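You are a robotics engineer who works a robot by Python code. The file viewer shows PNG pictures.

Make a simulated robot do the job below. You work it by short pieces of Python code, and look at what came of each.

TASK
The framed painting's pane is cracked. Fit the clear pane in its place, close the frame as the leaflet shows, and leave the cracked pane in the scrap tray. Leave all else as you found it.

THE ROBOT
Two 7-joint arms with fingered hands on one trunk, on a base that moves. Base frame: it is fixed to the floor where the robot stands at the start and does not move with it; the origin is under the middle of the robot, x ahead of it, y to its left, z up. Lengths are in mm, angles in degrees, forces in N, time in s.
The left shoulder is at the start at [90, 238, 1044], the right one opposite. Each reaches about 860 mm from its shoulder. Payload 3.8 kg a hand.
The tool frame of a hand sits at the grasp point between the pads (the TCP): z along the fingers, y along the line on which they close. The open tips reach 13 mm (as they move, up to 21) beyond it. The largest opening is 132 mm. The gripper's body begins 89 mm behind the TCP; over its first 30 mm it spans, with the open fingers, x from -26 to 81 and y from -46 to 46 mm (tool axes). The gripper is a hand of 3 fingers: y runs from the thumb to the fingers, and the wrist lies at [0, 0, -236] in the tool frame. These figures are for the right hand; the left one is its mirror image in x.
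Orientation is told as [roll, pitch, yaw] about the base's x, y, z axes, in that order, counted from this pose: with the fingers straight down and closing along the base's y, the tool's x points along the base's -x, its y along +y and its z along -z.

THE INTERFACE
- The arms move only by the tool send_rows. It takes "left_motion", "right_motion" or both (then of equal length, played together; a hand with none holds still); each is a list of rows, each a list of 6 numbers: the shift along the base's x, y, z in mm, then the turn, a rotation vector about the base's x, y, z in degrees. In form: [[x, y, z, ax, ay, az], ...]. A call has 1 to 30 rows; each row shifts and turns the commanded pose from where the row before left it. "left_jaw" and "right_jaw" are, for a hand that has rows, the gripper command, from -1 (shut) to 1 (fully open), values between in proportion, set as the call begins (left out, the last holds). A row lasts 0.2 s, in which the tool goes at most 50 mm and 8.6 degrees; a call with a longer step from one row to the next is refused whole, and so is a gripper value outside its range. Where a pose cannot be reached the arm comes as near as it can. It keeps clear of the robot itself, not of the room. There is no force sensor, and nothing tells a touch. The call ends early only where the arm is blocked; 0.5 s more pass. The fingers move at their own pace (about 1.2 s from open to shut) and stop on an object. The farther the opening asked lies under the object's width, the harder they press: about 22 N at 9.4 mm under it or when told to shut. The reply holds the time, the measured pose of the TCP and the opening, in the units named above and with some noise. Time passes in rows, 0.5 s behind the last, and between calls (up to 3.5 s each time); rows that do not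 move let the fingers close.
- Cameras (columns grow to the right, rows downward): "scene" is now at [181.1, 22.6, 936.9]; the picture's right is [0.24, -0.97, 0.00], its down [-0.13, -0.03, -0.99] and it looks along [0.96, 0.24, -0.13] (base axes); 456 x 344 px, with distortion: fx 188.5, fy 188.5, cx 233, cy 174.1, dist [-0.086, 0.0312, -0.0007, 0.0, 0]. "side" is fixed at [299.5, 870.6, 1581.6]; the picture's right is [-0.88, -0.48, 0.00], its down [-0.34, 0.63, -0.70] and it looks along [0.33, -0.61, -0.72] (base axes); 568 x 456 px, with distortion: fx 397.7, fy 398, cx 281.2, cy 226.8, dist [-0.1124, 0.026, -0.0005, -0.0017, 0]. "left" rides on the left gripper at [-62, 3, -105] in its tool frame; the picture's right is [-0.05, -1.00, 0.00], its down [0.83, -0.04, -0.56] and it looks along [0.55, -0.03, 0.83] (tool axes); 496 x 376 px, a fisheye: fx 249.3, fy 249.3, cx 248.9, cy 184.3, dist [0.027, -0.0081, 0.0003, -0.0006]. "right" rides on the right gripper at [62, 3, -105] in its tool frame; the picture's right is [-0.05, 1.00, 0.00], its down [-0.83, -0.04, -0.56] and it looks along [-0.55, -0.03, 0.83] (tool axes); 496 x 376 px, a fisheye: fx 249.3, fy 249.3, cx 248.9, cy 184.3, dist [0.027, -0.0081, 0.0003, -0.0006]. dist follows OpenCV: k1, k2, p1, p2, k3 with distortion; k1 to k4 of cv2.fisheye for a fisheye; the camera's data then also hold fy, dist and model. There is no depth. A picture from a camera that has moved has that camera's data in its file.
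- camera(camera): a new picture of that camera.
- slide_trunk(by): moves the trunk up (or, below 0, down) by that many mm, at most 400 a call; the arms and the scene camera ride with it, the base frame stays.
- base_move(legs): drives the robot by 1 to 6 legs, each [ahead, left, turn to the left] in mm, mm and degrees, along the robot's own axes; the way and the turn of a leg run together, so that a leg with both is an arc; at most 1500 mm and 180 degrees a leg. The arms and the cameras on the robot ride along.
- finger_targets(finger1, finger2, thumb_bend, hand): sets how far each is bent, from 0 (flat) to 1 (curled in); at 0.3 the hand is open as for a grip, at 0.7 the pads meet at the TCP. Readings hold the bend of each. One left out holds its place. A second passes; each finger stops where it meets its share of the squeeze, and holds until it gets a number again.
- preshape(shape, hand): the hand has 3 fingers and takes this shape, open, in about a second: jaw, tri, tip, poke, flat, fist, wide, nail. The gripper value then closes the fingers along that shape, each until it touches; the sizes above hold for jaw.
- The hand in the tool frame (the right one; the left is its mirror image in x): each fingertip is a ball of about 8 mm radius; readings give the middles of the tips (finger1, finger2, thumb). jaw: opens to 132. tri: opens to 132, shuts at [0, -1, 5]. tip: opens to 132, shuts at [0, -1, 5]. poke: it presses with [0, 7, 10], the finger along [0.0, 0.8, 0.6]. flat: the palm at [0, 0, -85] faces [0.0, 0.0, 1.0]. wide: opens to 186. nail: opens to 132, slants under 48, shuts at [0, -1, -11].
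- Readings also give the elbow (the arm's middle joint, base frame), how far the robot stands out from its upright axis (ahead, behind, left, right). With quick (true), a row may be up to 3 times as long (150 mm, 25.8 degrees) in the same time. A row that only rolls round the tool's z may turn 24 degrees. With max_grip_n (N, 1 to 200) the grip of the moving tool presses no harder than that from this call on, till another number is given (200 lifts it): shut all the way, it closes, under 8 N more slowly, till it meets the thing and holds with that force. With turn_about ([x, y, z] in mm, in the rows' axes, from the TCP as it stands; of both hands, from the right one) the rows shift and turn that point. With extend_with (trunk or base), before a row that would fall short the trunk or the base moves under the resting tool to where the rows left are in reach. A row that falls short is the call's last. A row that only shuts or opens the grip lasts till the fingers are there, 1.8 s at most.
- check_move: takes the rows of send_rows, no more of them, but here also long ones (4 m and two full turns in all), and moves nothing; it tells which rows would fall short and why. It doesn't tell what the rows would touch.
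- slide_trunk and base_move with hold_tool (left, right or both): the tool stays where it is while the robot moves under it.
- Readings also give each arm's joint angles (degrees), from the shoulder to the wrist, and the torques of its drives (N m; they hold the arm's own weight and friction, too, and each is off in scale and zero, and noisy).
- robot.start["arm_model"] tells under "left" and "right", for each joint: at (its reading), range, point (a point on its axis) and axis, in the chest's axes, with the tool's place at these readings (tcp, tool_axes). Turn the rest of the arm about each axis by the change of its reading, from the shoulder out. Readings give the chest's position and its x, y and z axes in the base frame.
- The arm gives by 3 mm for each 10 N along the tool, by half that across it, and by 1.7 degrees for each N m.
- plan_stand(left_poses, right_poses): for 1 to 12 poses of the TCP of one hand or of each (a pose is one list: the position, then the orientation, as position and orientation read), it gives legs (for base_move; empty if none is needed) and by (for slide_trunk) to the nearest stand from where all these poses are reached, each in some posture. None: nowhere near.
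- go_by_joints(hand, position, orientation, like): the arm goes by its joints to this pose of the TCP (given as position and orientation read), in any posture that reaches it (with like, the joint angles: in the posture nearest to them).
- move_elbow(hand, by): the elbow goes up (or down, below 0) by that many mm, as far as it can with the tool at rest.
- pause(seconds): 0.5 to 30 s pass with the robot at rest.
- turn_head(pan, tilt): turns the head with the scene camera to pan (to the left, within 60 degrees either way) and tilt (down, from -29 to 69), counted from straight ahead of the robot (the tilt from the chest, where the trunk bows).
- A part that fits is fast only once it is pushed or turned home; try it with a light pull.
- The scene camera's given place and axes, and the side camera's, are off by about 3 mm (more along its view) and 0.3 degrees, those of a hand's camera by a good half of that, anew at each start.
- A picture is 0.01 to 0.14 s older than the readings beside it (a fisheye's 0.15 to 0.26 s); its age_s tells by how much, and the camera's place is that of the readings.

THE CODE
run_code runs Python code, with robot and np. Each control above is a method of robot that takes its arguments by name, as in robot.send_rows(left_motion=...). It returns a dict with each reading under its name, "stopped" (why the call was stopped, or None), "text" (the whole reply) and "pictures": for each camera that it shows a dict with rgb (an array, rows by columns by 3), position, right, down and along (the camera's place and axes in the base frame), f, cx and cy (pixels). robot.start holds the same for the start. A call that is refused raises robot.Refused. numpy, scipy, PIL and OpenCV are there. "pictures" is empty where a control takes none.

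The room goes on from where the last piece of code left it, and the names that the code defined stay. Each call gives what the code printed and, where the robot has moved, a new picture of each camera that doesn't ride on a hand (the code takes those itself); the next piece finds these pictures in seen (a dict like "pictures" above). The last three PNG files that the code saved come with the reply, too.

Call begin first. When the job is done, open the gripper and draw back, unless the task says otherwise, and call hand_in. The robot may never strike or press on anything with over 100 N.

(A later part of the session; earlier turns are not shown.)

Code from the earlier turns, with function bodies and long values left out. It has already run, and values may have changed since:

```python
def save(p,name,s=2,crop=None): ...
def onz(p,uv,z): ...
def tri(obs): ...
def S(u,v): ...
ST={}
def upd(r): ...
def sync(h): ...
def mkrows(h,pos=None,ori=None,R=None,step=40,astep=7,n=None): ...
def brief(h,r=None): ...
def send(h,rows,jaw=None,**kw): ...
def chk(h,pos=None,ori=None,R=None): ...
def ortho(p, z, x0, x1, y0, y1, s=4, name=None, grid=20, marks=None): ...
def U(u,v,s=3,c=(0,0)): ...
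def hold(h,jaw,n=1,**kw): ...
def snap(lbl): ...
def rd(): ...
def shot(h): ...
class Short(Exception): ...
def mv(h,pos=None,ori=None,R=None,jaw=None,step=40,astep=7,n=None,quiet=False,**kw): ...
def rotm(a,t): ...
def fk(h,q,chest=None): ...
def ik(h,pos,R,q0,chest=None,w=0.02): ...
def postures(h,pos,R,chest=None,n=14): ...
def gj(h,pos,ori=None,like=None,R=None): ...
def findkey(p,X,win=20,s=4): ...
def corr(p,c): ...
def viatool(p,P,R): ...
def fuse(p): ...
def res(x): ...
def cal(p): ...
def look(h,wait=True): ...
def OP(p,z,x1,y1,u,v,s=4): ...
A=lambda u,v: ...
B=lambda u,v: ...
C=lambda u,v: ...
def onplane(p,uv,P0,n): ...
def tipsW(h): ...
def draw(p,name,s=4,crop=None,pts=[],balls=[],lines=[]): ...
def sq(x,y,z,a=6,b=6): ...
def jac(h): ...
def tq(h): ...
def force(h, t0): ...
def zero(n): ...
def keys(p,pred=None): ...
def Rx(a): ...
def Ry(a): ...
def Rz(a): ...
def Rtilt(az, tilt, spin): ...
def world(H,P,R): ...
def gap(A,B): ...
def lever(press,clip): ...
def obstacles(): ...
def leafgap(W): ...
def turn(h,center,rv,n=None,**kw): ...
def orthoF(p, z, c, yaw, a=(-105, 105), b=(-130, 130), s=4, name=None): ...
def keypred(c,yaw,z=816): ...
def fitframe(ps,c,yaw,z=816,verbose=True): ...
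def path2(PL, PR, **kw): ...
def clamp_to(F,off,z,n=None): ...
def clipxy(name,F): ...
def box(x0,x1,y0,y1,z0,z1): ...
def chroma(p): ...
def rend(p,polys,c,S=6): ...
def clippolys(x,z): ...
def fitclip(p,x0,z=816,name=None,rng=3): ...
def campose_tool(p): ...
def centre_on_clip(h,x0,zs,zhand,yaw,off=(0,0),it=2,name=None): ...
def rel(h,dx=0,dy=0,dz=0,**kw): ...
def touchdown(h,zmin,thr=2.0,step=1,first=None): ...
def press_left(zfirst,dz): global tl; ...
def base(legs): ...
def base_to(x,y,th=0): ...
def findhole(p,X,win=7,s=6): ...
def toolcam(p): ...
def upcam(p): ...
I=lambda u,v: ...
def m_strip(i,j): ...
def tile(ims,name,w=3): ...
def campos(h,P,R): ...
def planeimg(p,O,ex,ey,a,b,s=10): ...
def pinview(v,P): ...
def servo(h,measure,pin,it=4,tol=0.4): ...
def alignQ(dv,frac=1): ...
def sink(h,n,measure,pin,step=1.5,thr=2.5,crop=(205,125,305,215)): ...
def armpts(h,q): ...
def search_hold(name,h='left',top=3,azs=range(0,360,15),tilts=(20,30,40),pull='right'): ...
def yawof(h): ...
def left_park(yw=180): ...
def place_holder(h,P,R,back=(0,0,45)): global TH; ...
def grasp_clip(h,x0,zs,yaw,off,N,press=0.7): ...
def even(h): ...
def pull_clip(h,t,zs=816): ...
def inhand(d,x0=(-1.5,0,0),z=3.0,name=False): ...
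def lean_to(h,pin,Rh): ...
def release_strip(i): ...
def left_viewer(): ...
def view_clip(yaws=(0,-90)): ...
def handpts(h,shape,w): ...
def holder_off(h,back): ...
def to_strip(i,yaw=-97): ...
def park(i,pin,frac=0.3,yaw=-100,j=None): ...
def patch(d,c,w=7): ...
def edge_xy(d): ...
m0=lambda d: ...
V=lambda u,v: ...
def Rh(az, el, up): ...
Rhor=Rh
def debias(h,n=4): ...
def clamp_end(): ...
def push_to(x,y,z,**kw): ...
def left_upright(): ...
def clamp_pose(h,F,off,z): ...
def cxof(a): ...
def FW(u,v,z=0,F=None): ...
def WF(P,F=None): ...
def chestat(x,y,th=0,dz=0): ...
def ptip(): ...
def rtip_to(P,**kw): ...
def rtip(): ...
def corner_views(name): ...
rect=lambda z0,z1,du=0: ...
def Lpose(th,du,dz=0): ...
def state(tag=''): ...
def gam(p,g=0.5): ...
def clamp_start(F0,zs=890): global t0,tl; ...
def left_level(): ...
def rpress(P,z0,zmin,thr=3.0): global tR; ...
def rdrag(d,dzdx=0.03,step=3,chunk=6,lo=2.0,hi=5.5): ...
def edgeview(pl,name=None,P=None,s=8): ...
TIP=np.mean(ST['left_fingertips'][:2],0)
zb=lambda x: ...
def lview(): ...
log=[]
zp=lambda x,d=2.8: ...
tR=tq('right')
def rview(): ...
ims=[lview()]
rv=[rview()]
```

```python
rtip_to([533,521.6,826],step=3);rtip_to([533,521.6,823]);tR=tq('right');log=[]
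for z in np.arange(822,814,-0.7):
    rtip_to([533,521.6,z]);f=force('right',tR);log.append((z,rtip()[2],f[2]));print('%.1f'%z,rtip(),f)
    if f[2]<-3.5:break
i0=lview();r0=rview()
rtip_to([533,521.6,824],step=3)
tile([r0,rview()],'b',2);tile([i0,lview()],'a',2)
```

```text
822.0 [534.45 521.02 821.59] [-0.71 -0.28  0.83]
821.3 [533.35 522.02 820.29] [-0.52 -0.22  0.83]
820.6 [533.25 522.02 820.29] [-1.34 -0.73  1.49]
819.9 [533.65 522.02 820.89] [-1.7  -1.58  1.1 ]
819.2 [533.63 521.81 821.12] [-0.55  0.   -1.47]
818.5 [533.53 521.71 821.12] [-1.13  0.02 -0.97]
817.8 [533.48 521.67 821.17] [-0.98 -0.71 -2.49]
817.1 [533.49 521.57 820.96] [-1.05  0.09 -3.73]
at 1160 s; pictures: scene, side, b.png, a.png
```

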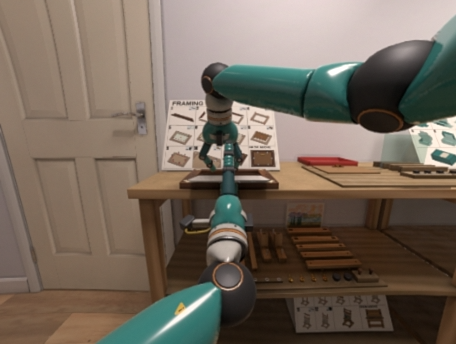

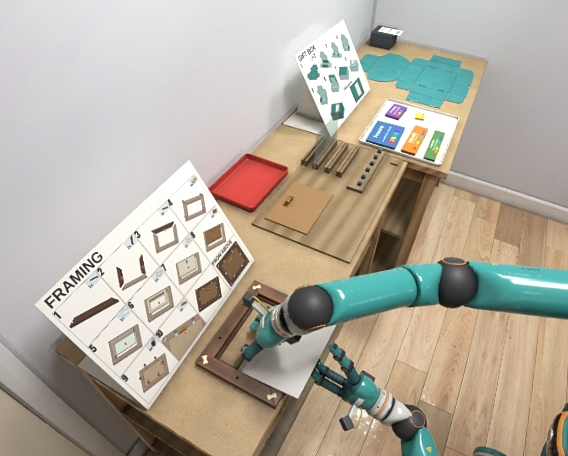

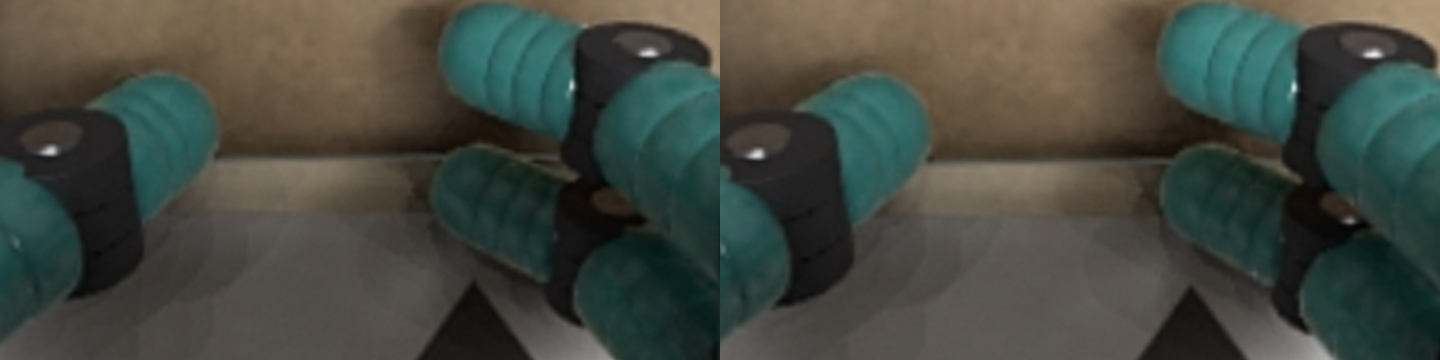

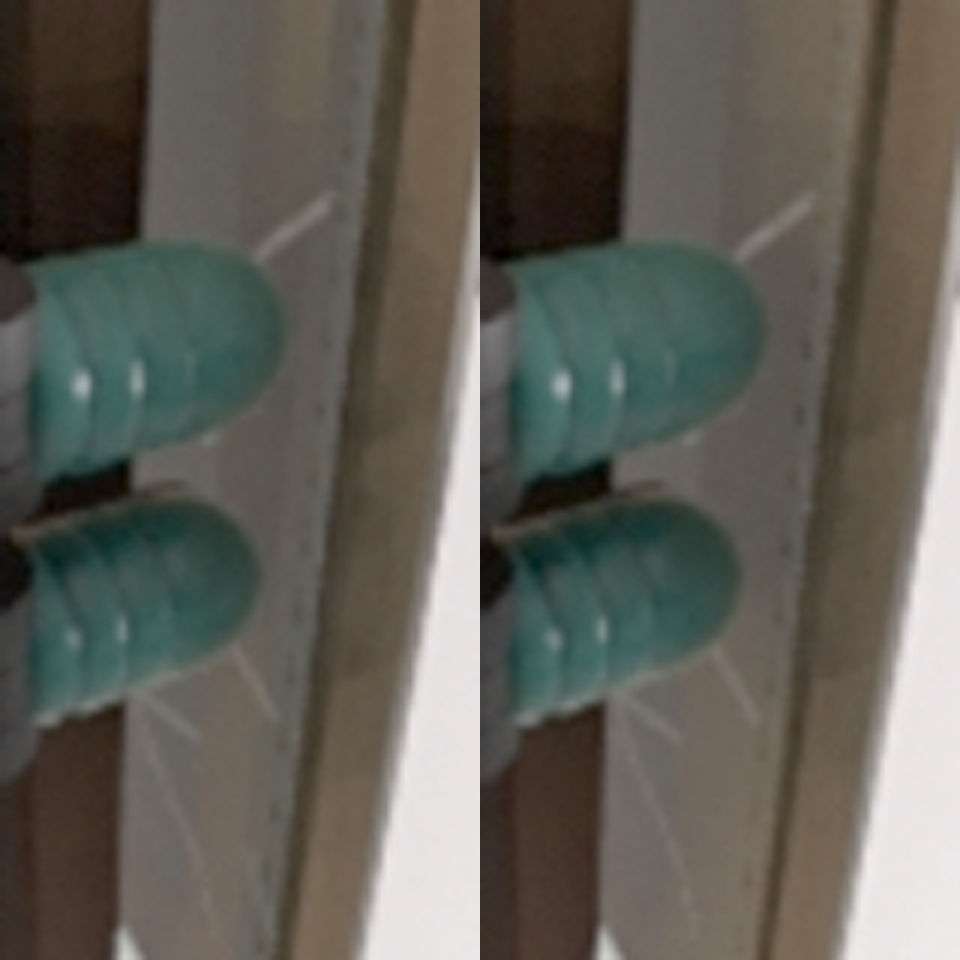

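```python
print(ik('left',np.array([417,521.4,815])-Rhor(0,38,-1)@TIP,Rhor(0,38,-1),np.array(ST['left_joint angles'])))
push_to(416,521.4,808,step=2)
for el in(23,28,33,38):
    RP=Rhor(0,el,-1);push_to(416,521.4,808)
ims=[lview()]
for z in(813,815.5):
    push_to(416.5,521.4,z,step=2);ims.append(lview());print(tipsW('left')[:2])
tile(ims,'a',3)
pl=look('left');save(gam(pl,.65),'b',2)
```

```text
(array([  59.93,   13.85,  -56.93,   67.95, -103.22,  -76.68,  -60.11]), np.float64(0.002252586532099595), np.float64(36.85007919315703))
[[416.51 533.59 814.68]
 [416.84 509.19 815.35]]
[[415.37 533.8  814.98]
 [416.94 508.69 815.35]]
at 1167 s; pictures: scene, side, a.png, b.png
```

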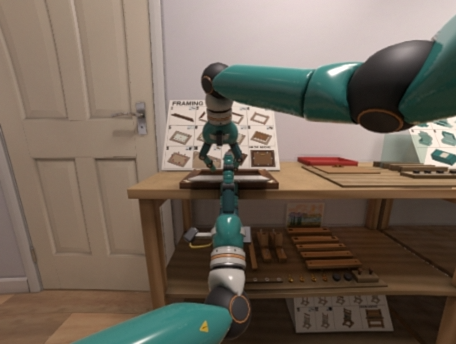

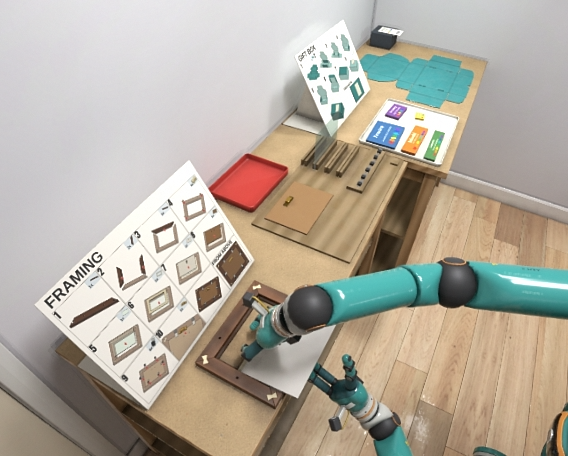

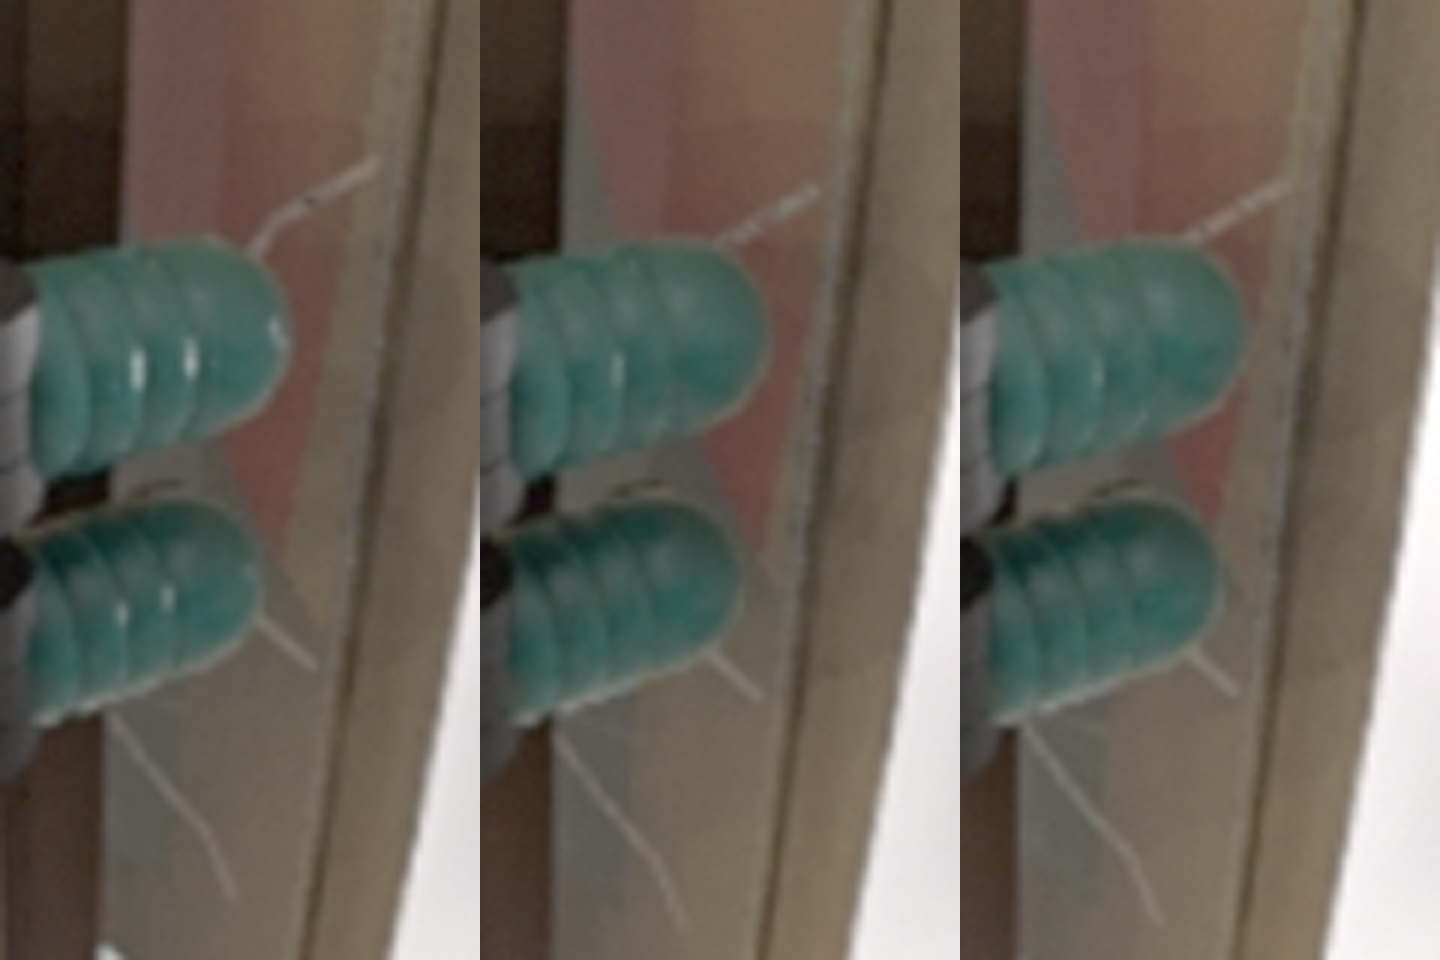

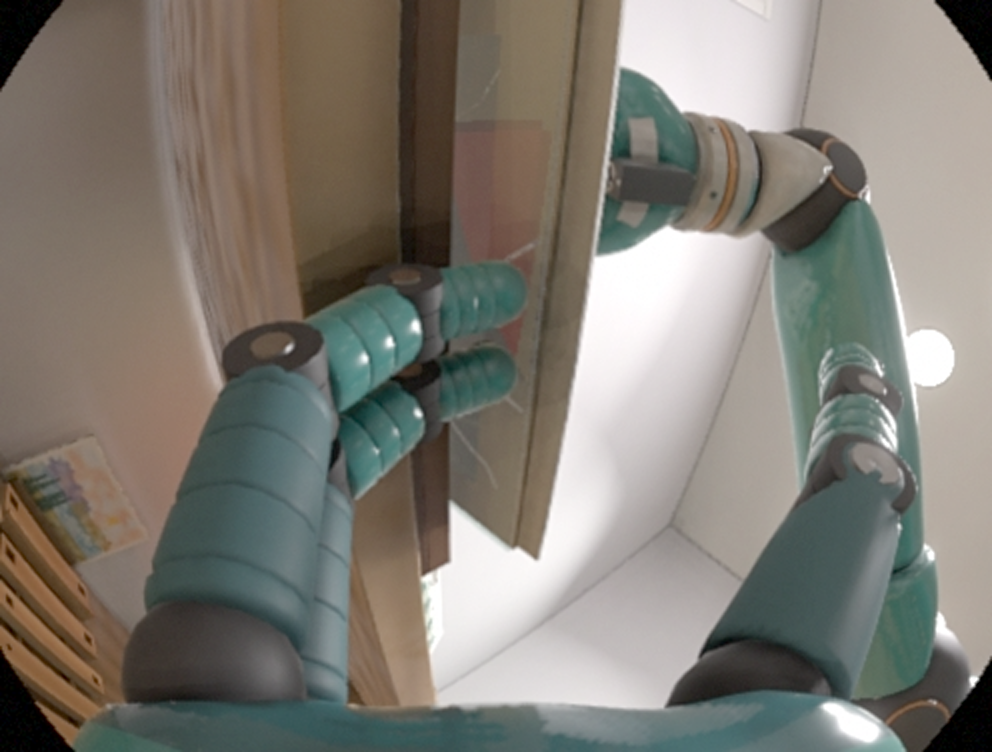

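```python
push_to(416.5,521.4,816.3,step=2)
zm=lambda x,d=0.8:819.8-d+(533-x)*0.15
rtip_to([546,521.6,824],step=6);rtip_to([546,521.6,zm(546)],step=3);tR=tq('right')
ims=[lview()];rv=[rview()]
for x in(540,536,533):
    rtip_to([x,521.6,zm(x)],step=2);print(x,'%.1f'%zm(x),rtip(),force('right',tR));ims.append(lview());rv.append(rview())
tile(ims,'a',4);tile(rv,'b',2)
```

```text
540 818.0 [541.09 520.7  817.87] [ 0.13 -0.28 -0.81]
536 818.5 [536.61 522.91 819.64] [ 0.13 -0.46 -0.74]
533 819.0 [533.69 521.4  819.67] [-0.14 -0.54 -0.54]
at 1176 s; pictures: scene, side, a.png, b.png
```

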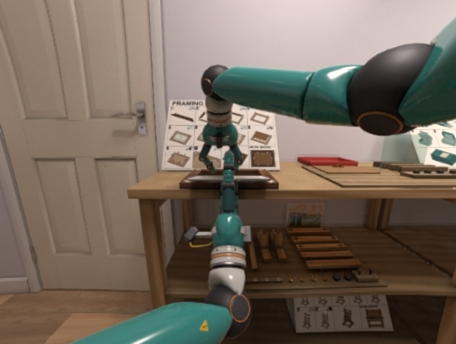

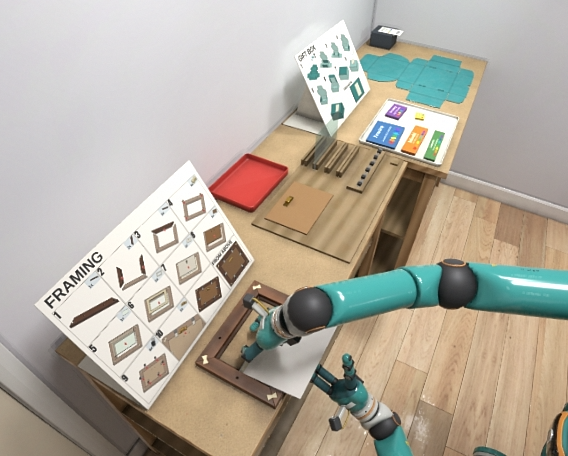

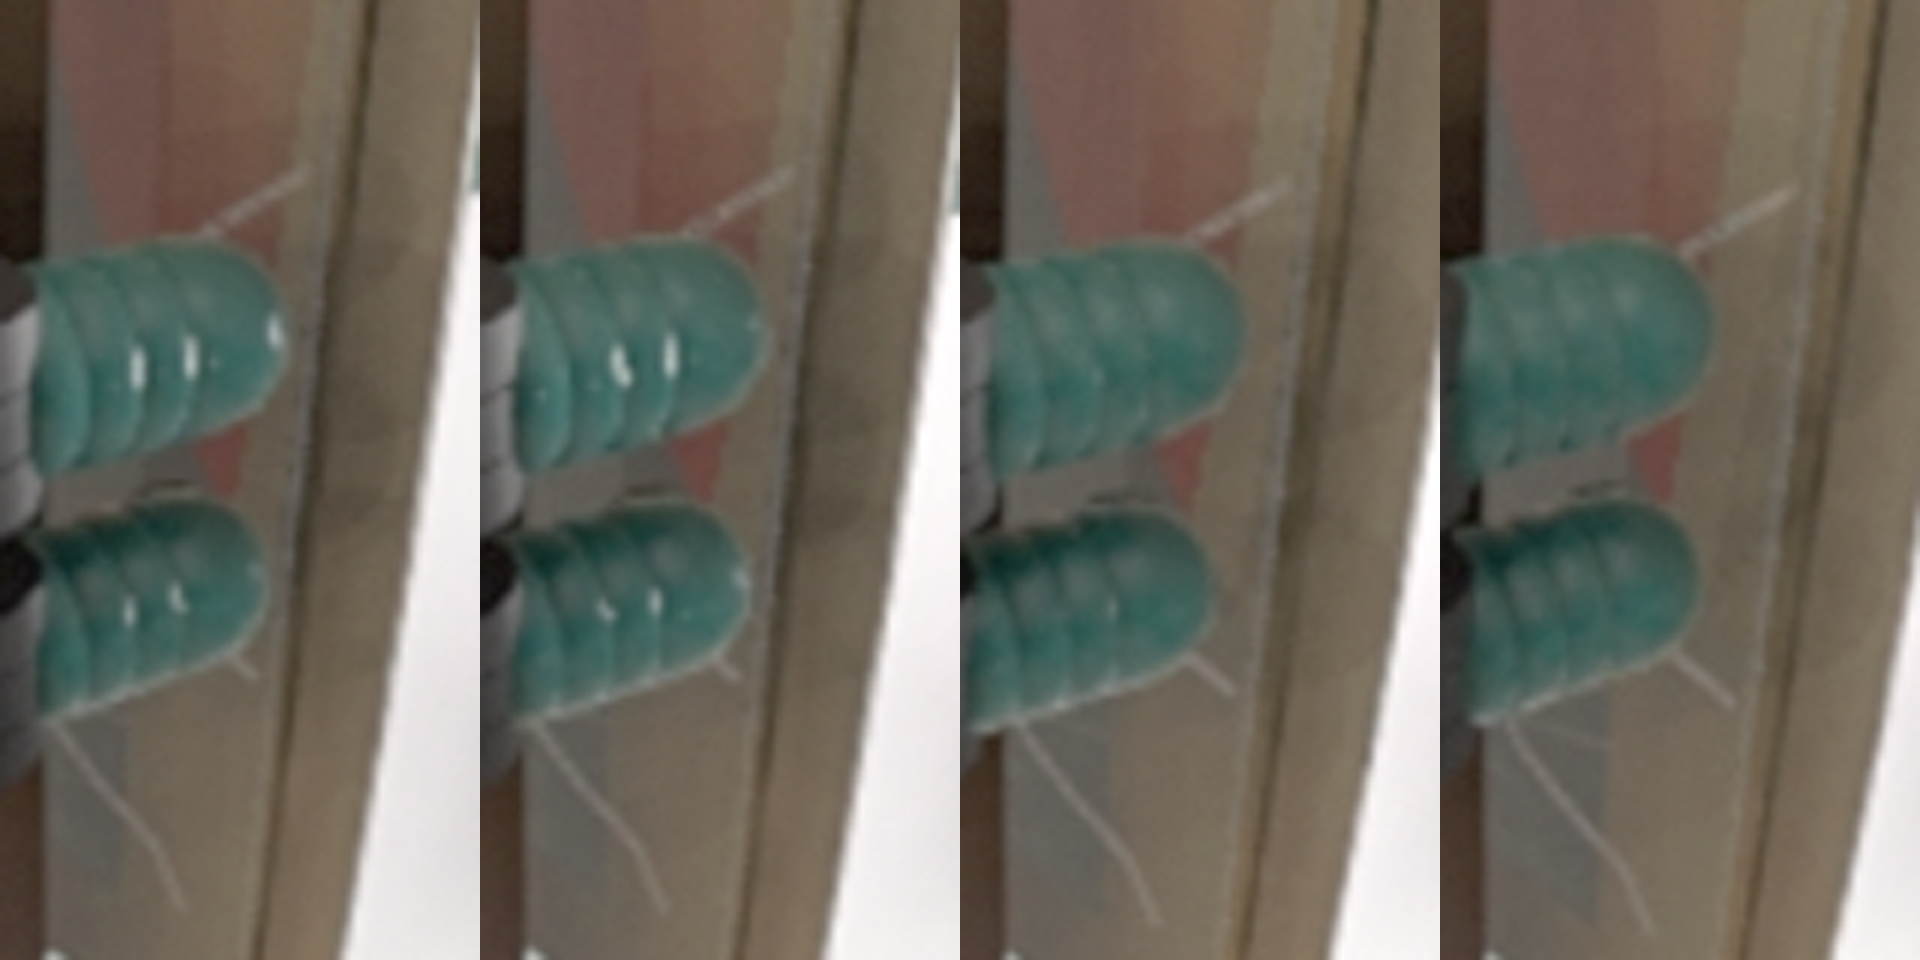

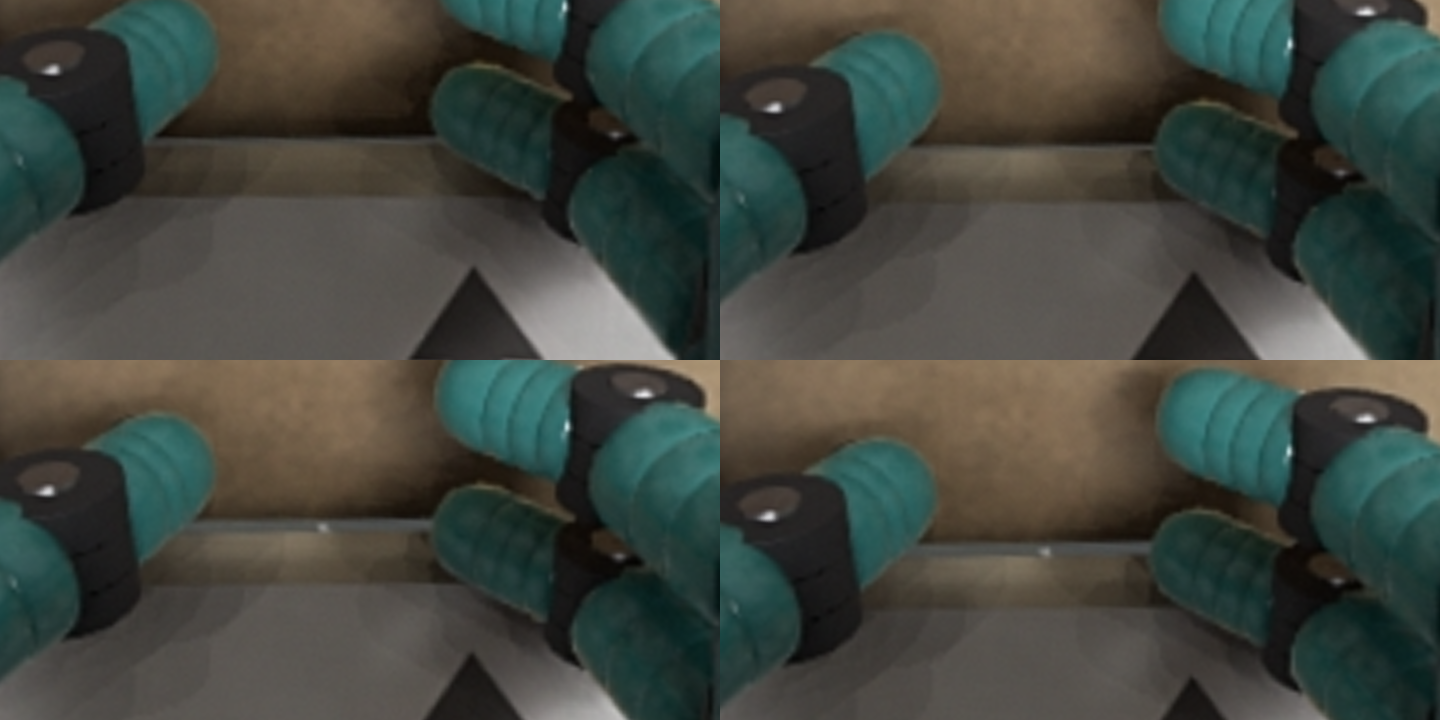

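```python
ims=[lview()];rv=[rview()]
zm=lambda x,d=0.8:819.8-d+(533-x)*0.15
rtip_to([533.5,521.6,zm(533,-0.6)],step=2)
for x in(530,527,524):
    rtip_to([x,521.6,zm(x,-0.2)],step=2);print(x,'%.1f'%zm(x,-.2),rtip(),force('right',tR));ims.append(lview());rv.append(rview())
tile(ims,'a',4);tile(rv,'b',2)
```

```text
530 820.5 [531.39 521.5  819.97] [ 0.21 -0.22 -0.71]
527 820.9 [527.01 521.01 821.14] [ 0.05  0.05 -1.03]
524 821.4 [523.99 522.1  820.47] [ 0.11  0.47 -1.45]
at 1181 s; pictures: scene, side, a.png, b.png
```

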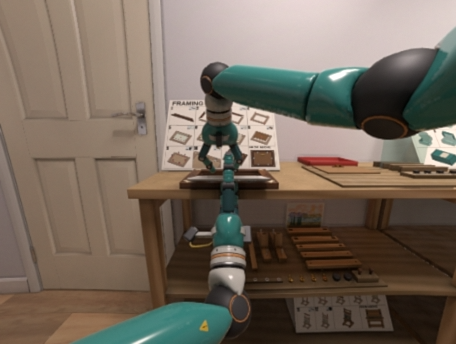

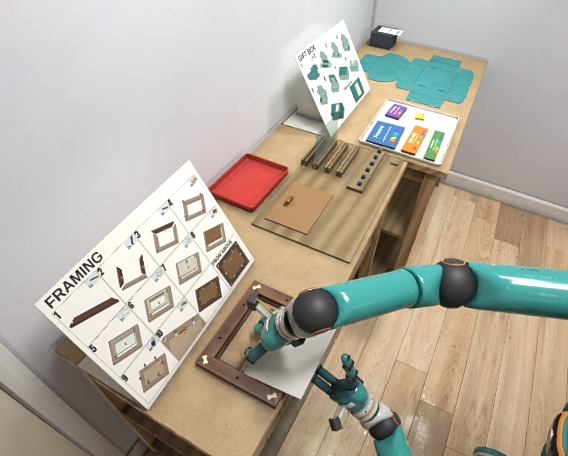

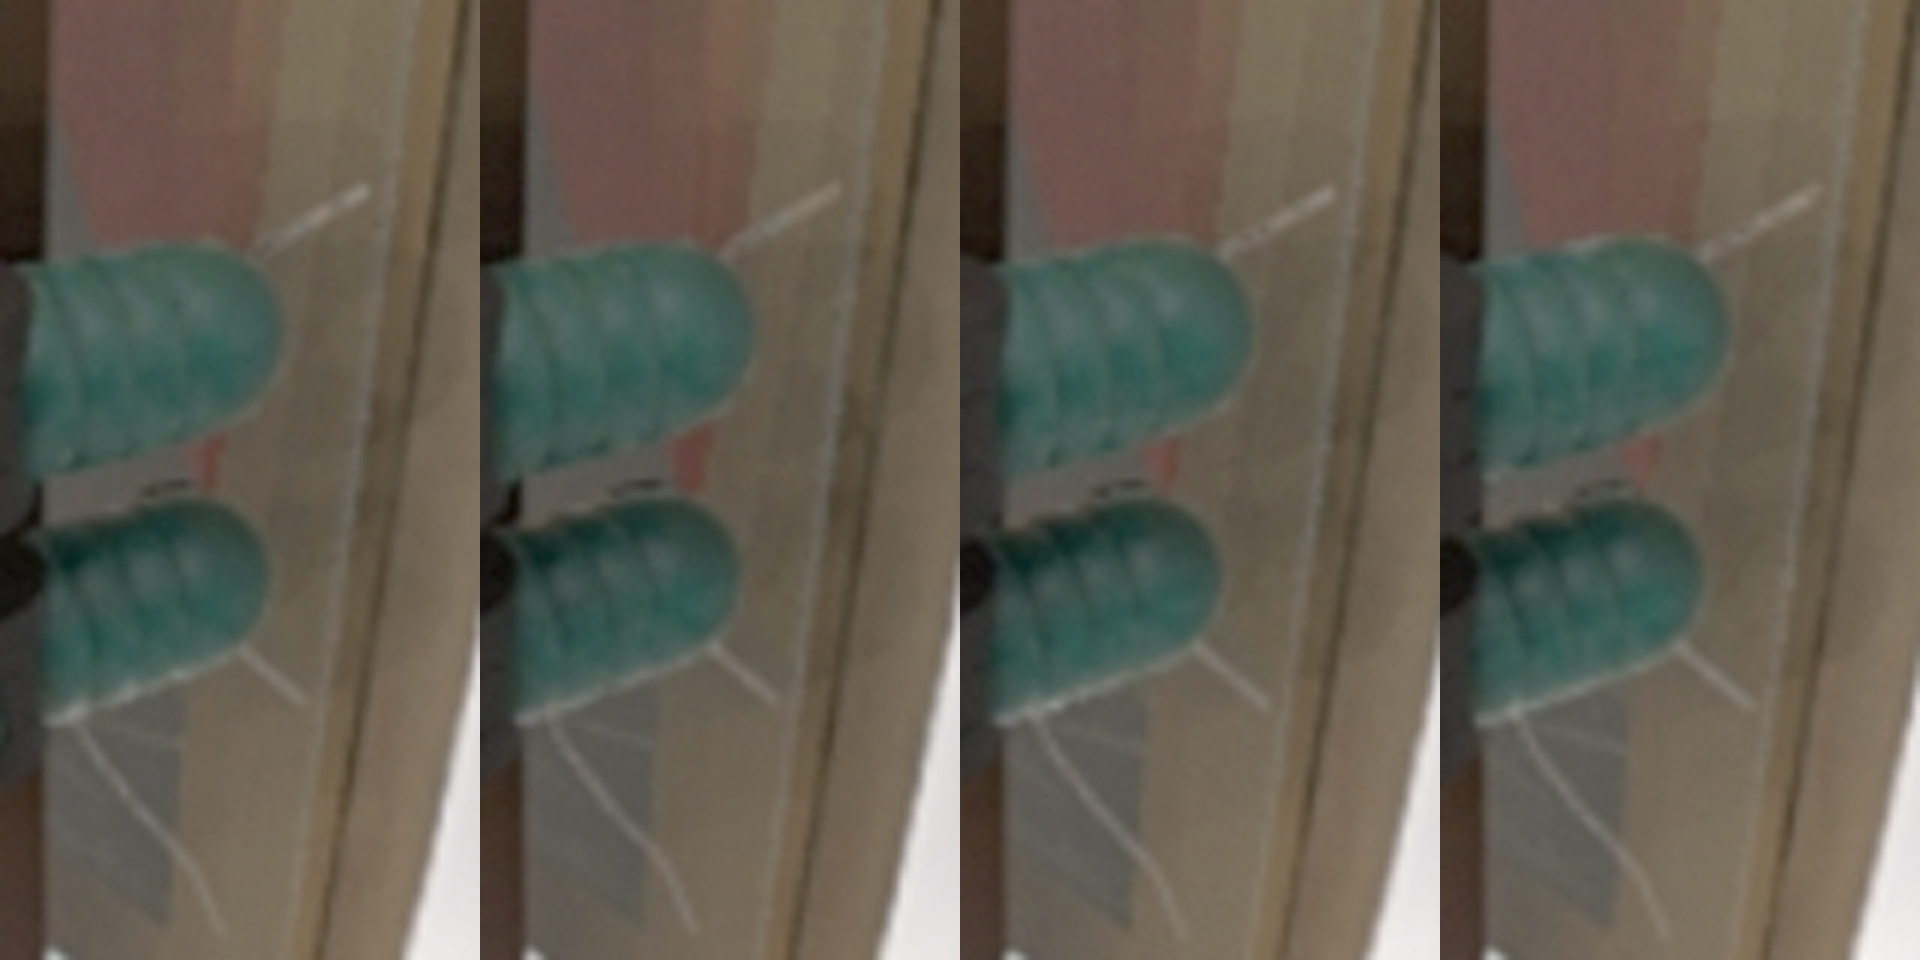

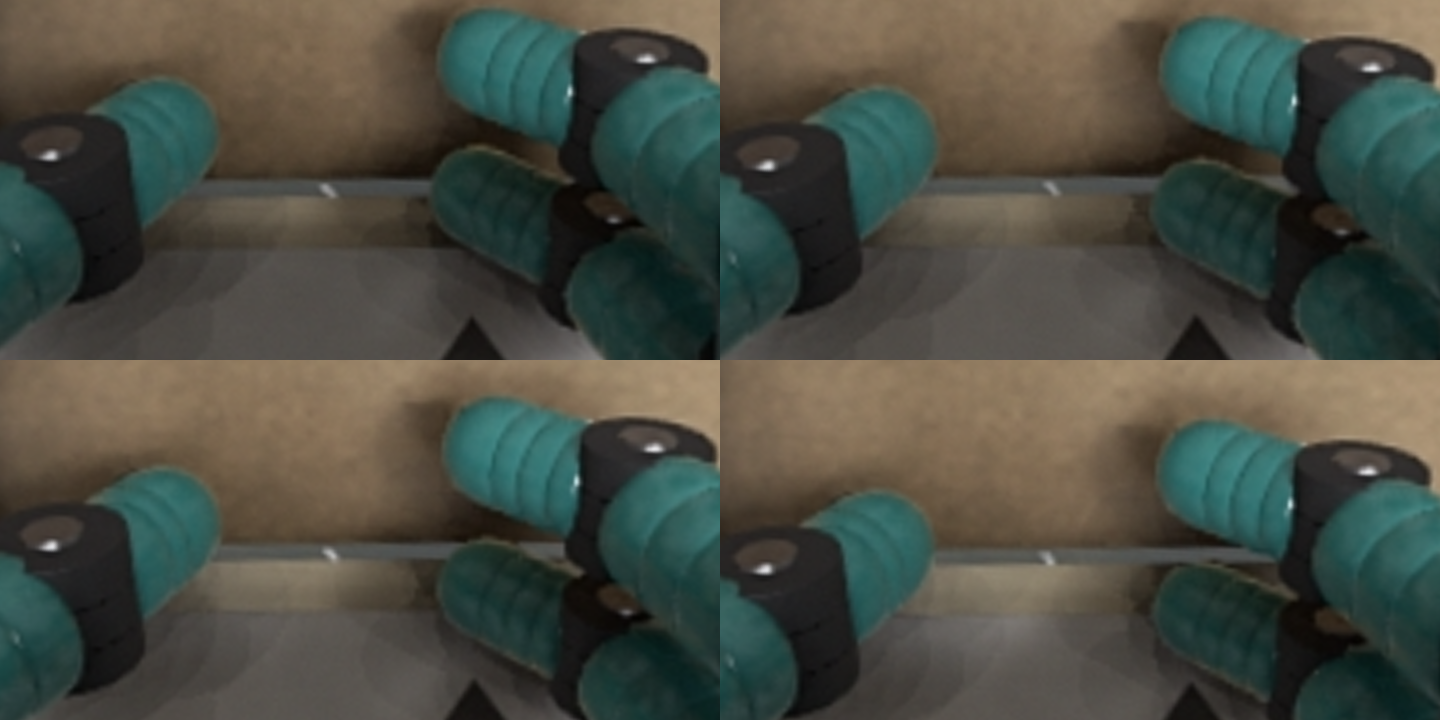

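```python
rtip_to([524,521.6,824],step=3);rtip_to([531.8,521.6,823],step=3);rv=[rview()];tR=tq('right')
for z in np.arange(820.5,813,-0.7):
    rtip_to([531.8,521.6,z]);f=force('right',tR);print('%.1f'%z,rtip(),f)
    if f[2]<-2.2:break
rv.append(rview());tile(rv,'b',2)
```

```text
820.5 [531.71 522.41 821.64] [ 0.39  0.44 -0.64]
819.8 [532.39 520.7  821.07] [-0.12  0.85 -1.11]
819.1 [532.33 520.79 820.77] [-0.32  0.53 -2.37]
at 1185 s; pictures: scene, side, b.png
```

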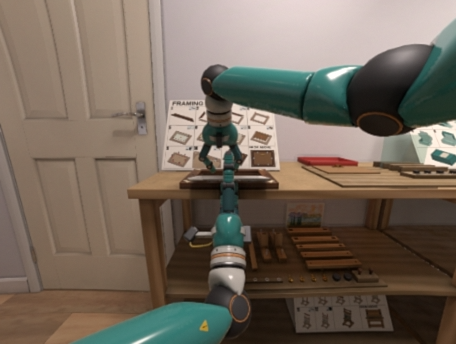

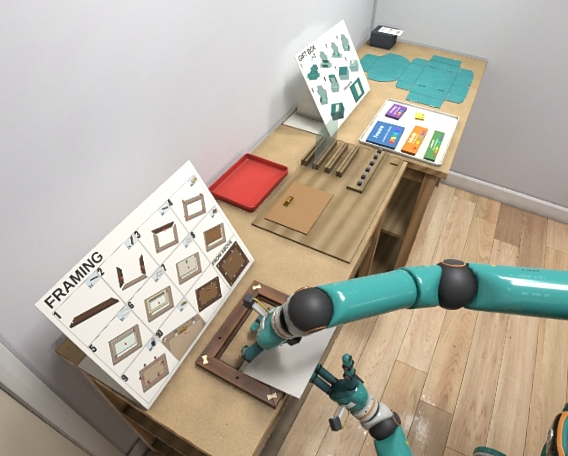

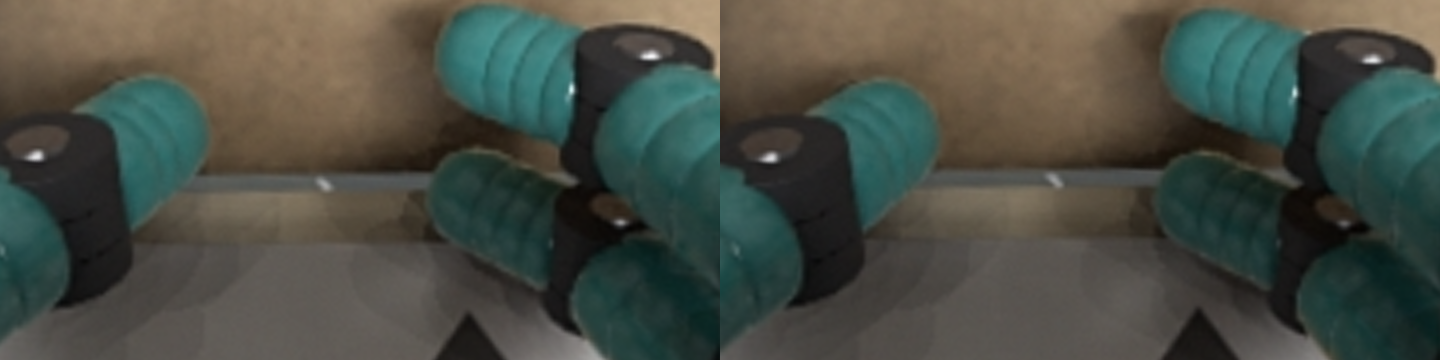

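```python
push_to(416.5,521.4,808,step=2)
rtip_to([531.8,521.6,824],step=3);rtip_to([536,521.6,824],step=3)
pr=look('right');ortho(pr,808,515,550,490,590,14,'b',5);print(rtip())
pl=look('left');save(gam(pl,.65),'a',2)
```

```text
[535.06 521.9  825.12]
at 1189 s; pictures: scene, side, b.png, a.png
```

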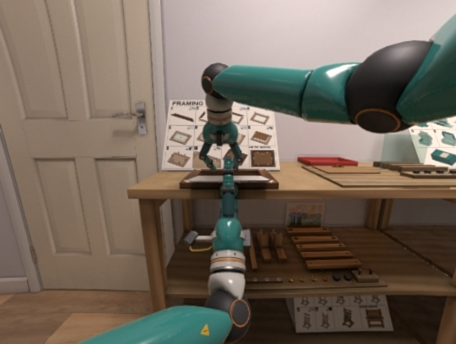

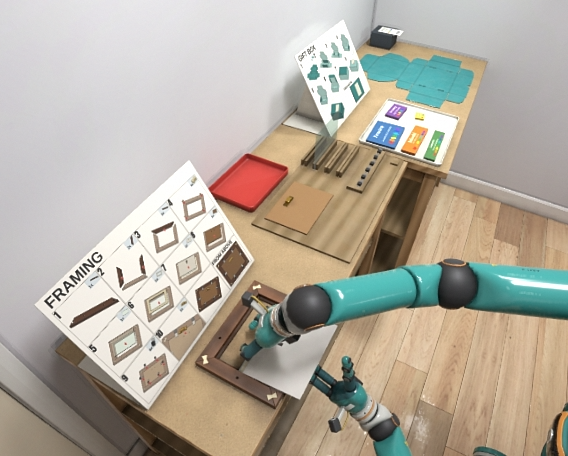

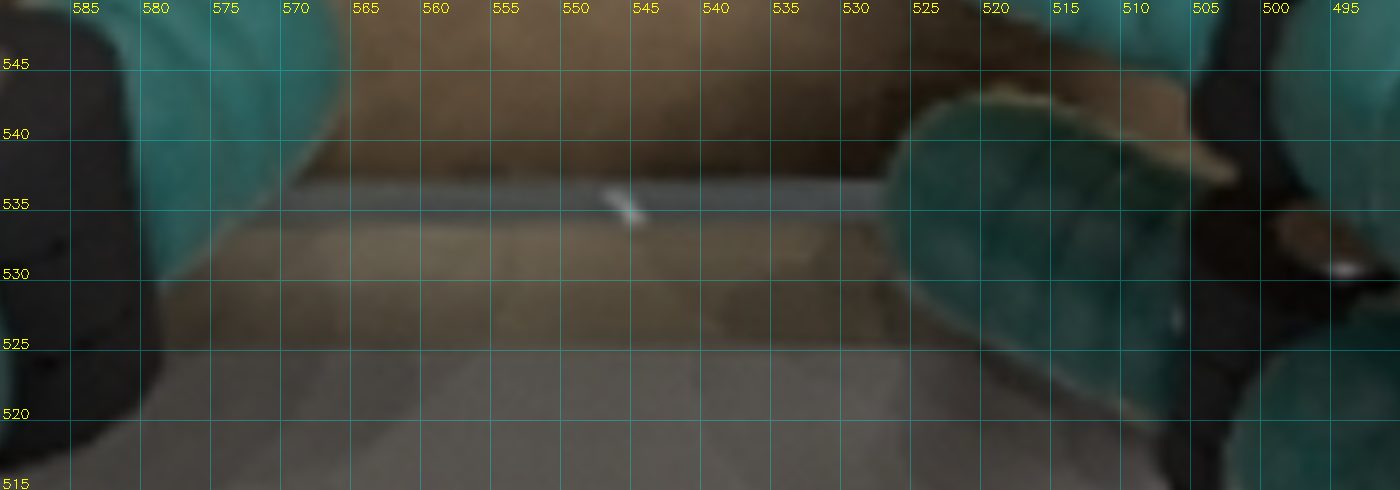

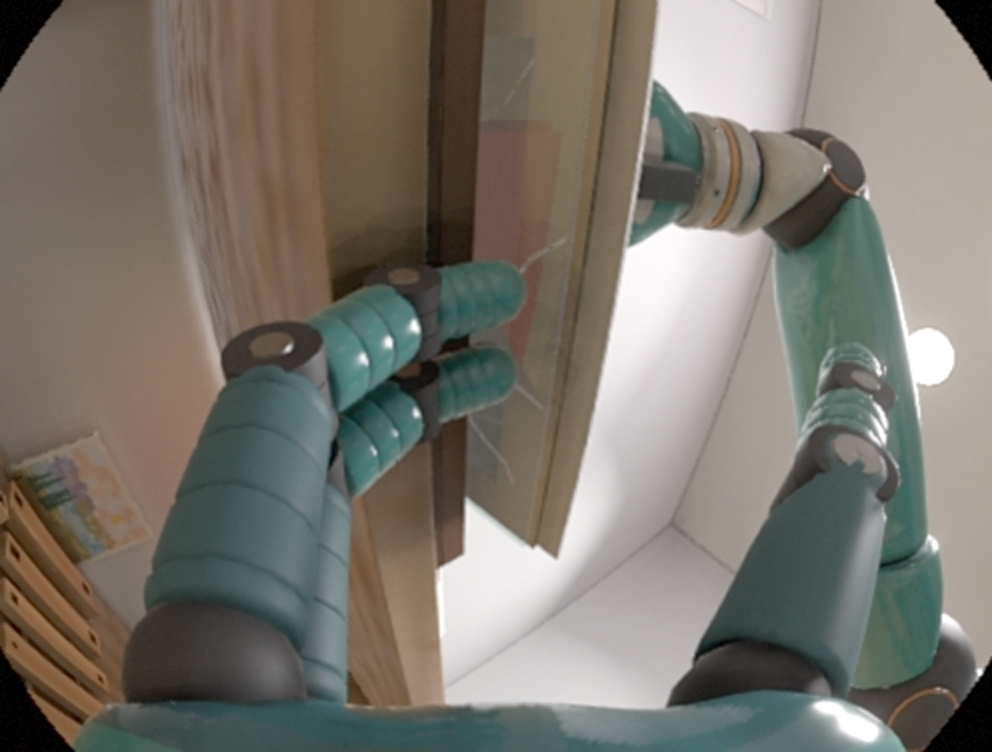

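```python
rtip_to([535,521.6,822.5],step=3);rv=[rview()];tR=tq('right')
for z in np.arange(820.5,813,-0.7):
    rtip_to([535,521.6,z]);f=force('right',tR);print('%.1f'%z,rtip(),f)
    if f[2]<-2.6:break
rv.append(rview());tile(rv,'b',2)
```

```text
820.5 [535.04 521.7  819.83] [-0.52 -1.    0.83]
819.8 [535.16 521.6  819.82] [-0.49 -1.12  0.79]
819.1 [535.96 521.5  818.82] [ 0.17  0.17 -0.18]
818.4 [535.86 521.6  818.72] [-0.43 -0.07  0.35]
817.7 [535.16 522.1  817.62] [-0.31 -0.15  0.14]
817.0 [535.16 522.1  817.62] [-0.55 -0.36  0.38]
816.3 [535.24 521.99 817.55] [ 0.1   0.41 -1.68]
815.6 [535.24 521.89 817.35] [ 0.17  0.86 -3.73]
at 1192 s; pictures: scene, side, b.png
```

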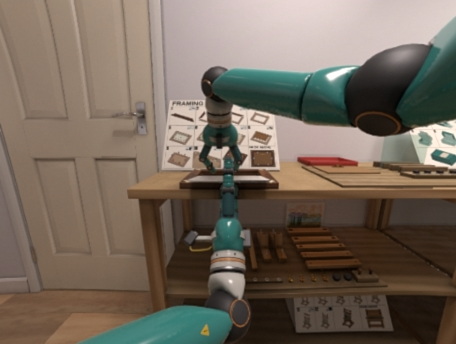

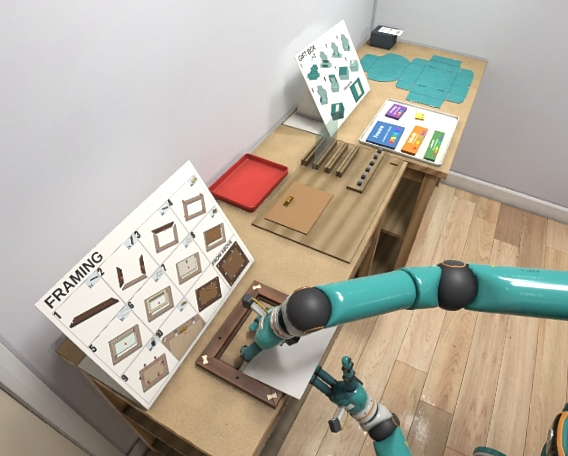

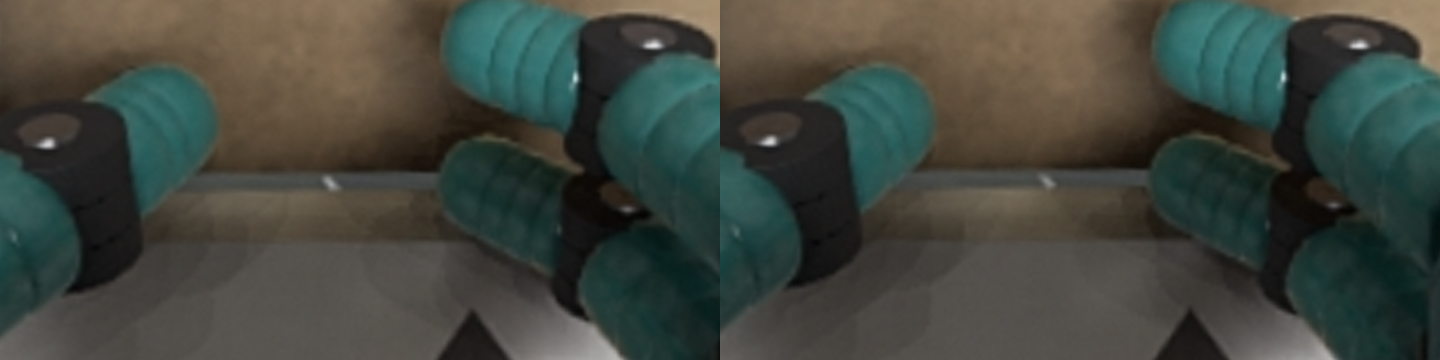

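```python
rel('right',dz=0.4);rv=[rview()]
for i in range(3):
    rdrag([-3,0],dzdx=0.15,chunk=3,step=1.5,lo=1.0,hi=4.0);rv.append(rview())
tile(rv,'b',2)
```

```text
[533.29 521.86 817.98] [-1.74 -0.95 -1.96]
   [529.72 520.96 818.87] [-1.26 -1.12 -2.05]
   [526.8  522.28 818.14] [-1.49 -1.46 -0.25]
at 1195 s; pictures: scene, side, b.png
```

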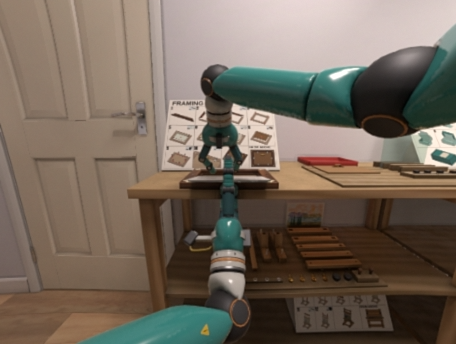

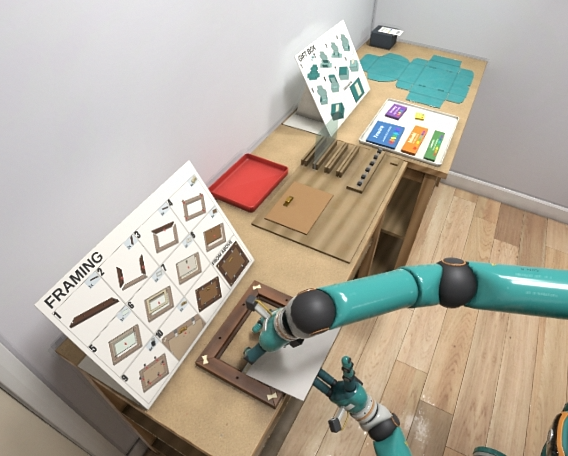

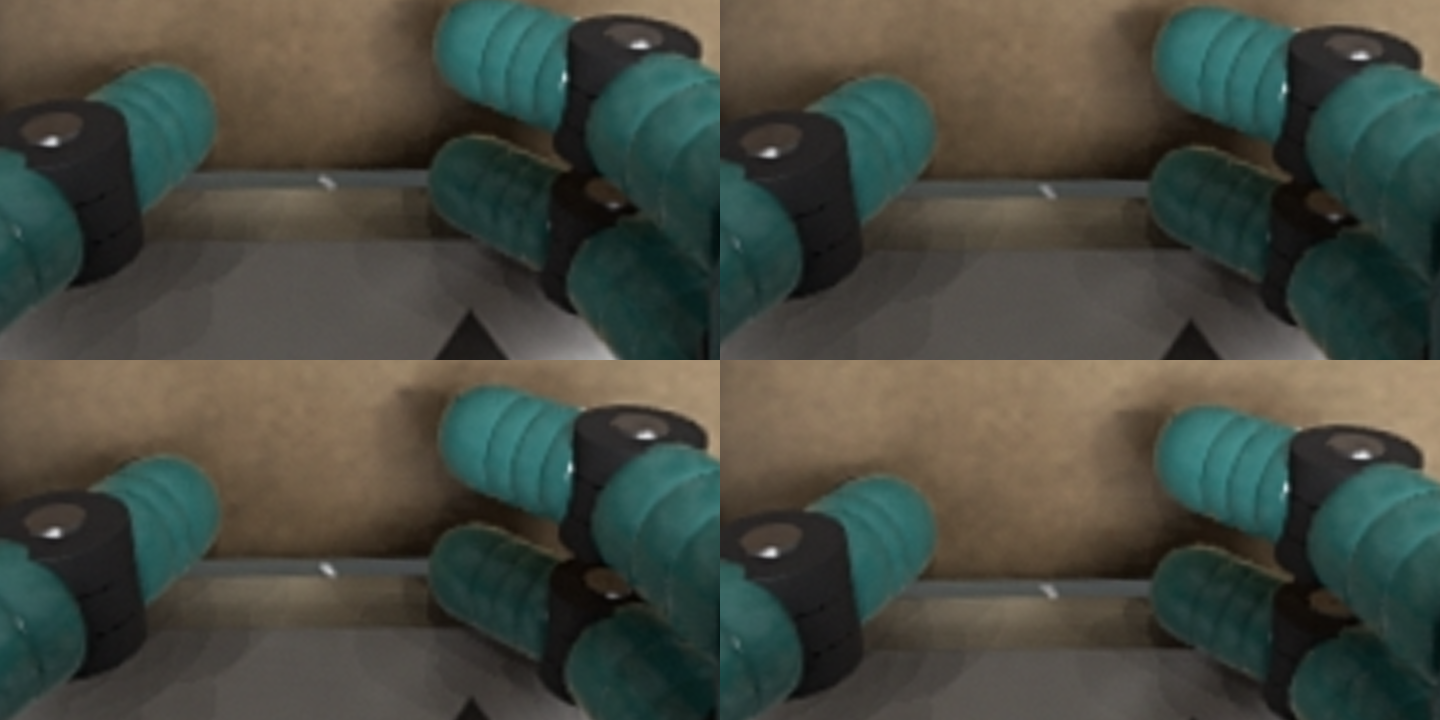

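```python
rel('right',dz=-0.9);print(force('right',tR));rv=[rview()]
for i in range(3):
    rdrag([3,0],dzdx=0.02,chunk=3,step=1.5,lo=2.0,hi=4.5);rv.append(rview())
tile(rv,'b',2)
pl=look('left');save(gam(pl,.65),'a',2)
```

```text
[ 0.19 -0.33 -2.29]
   [527.6  520.76 817.09] [ 0.99  0.53 -2.4 ]
   [531.48 522.51 817.18] [-0.18 -0.23  0.95]
   [535.18 521.61 817.08] [ 0.02 -0.11  0.68]
at 1199 s; pictures: scene, side, b.png, a.png
```

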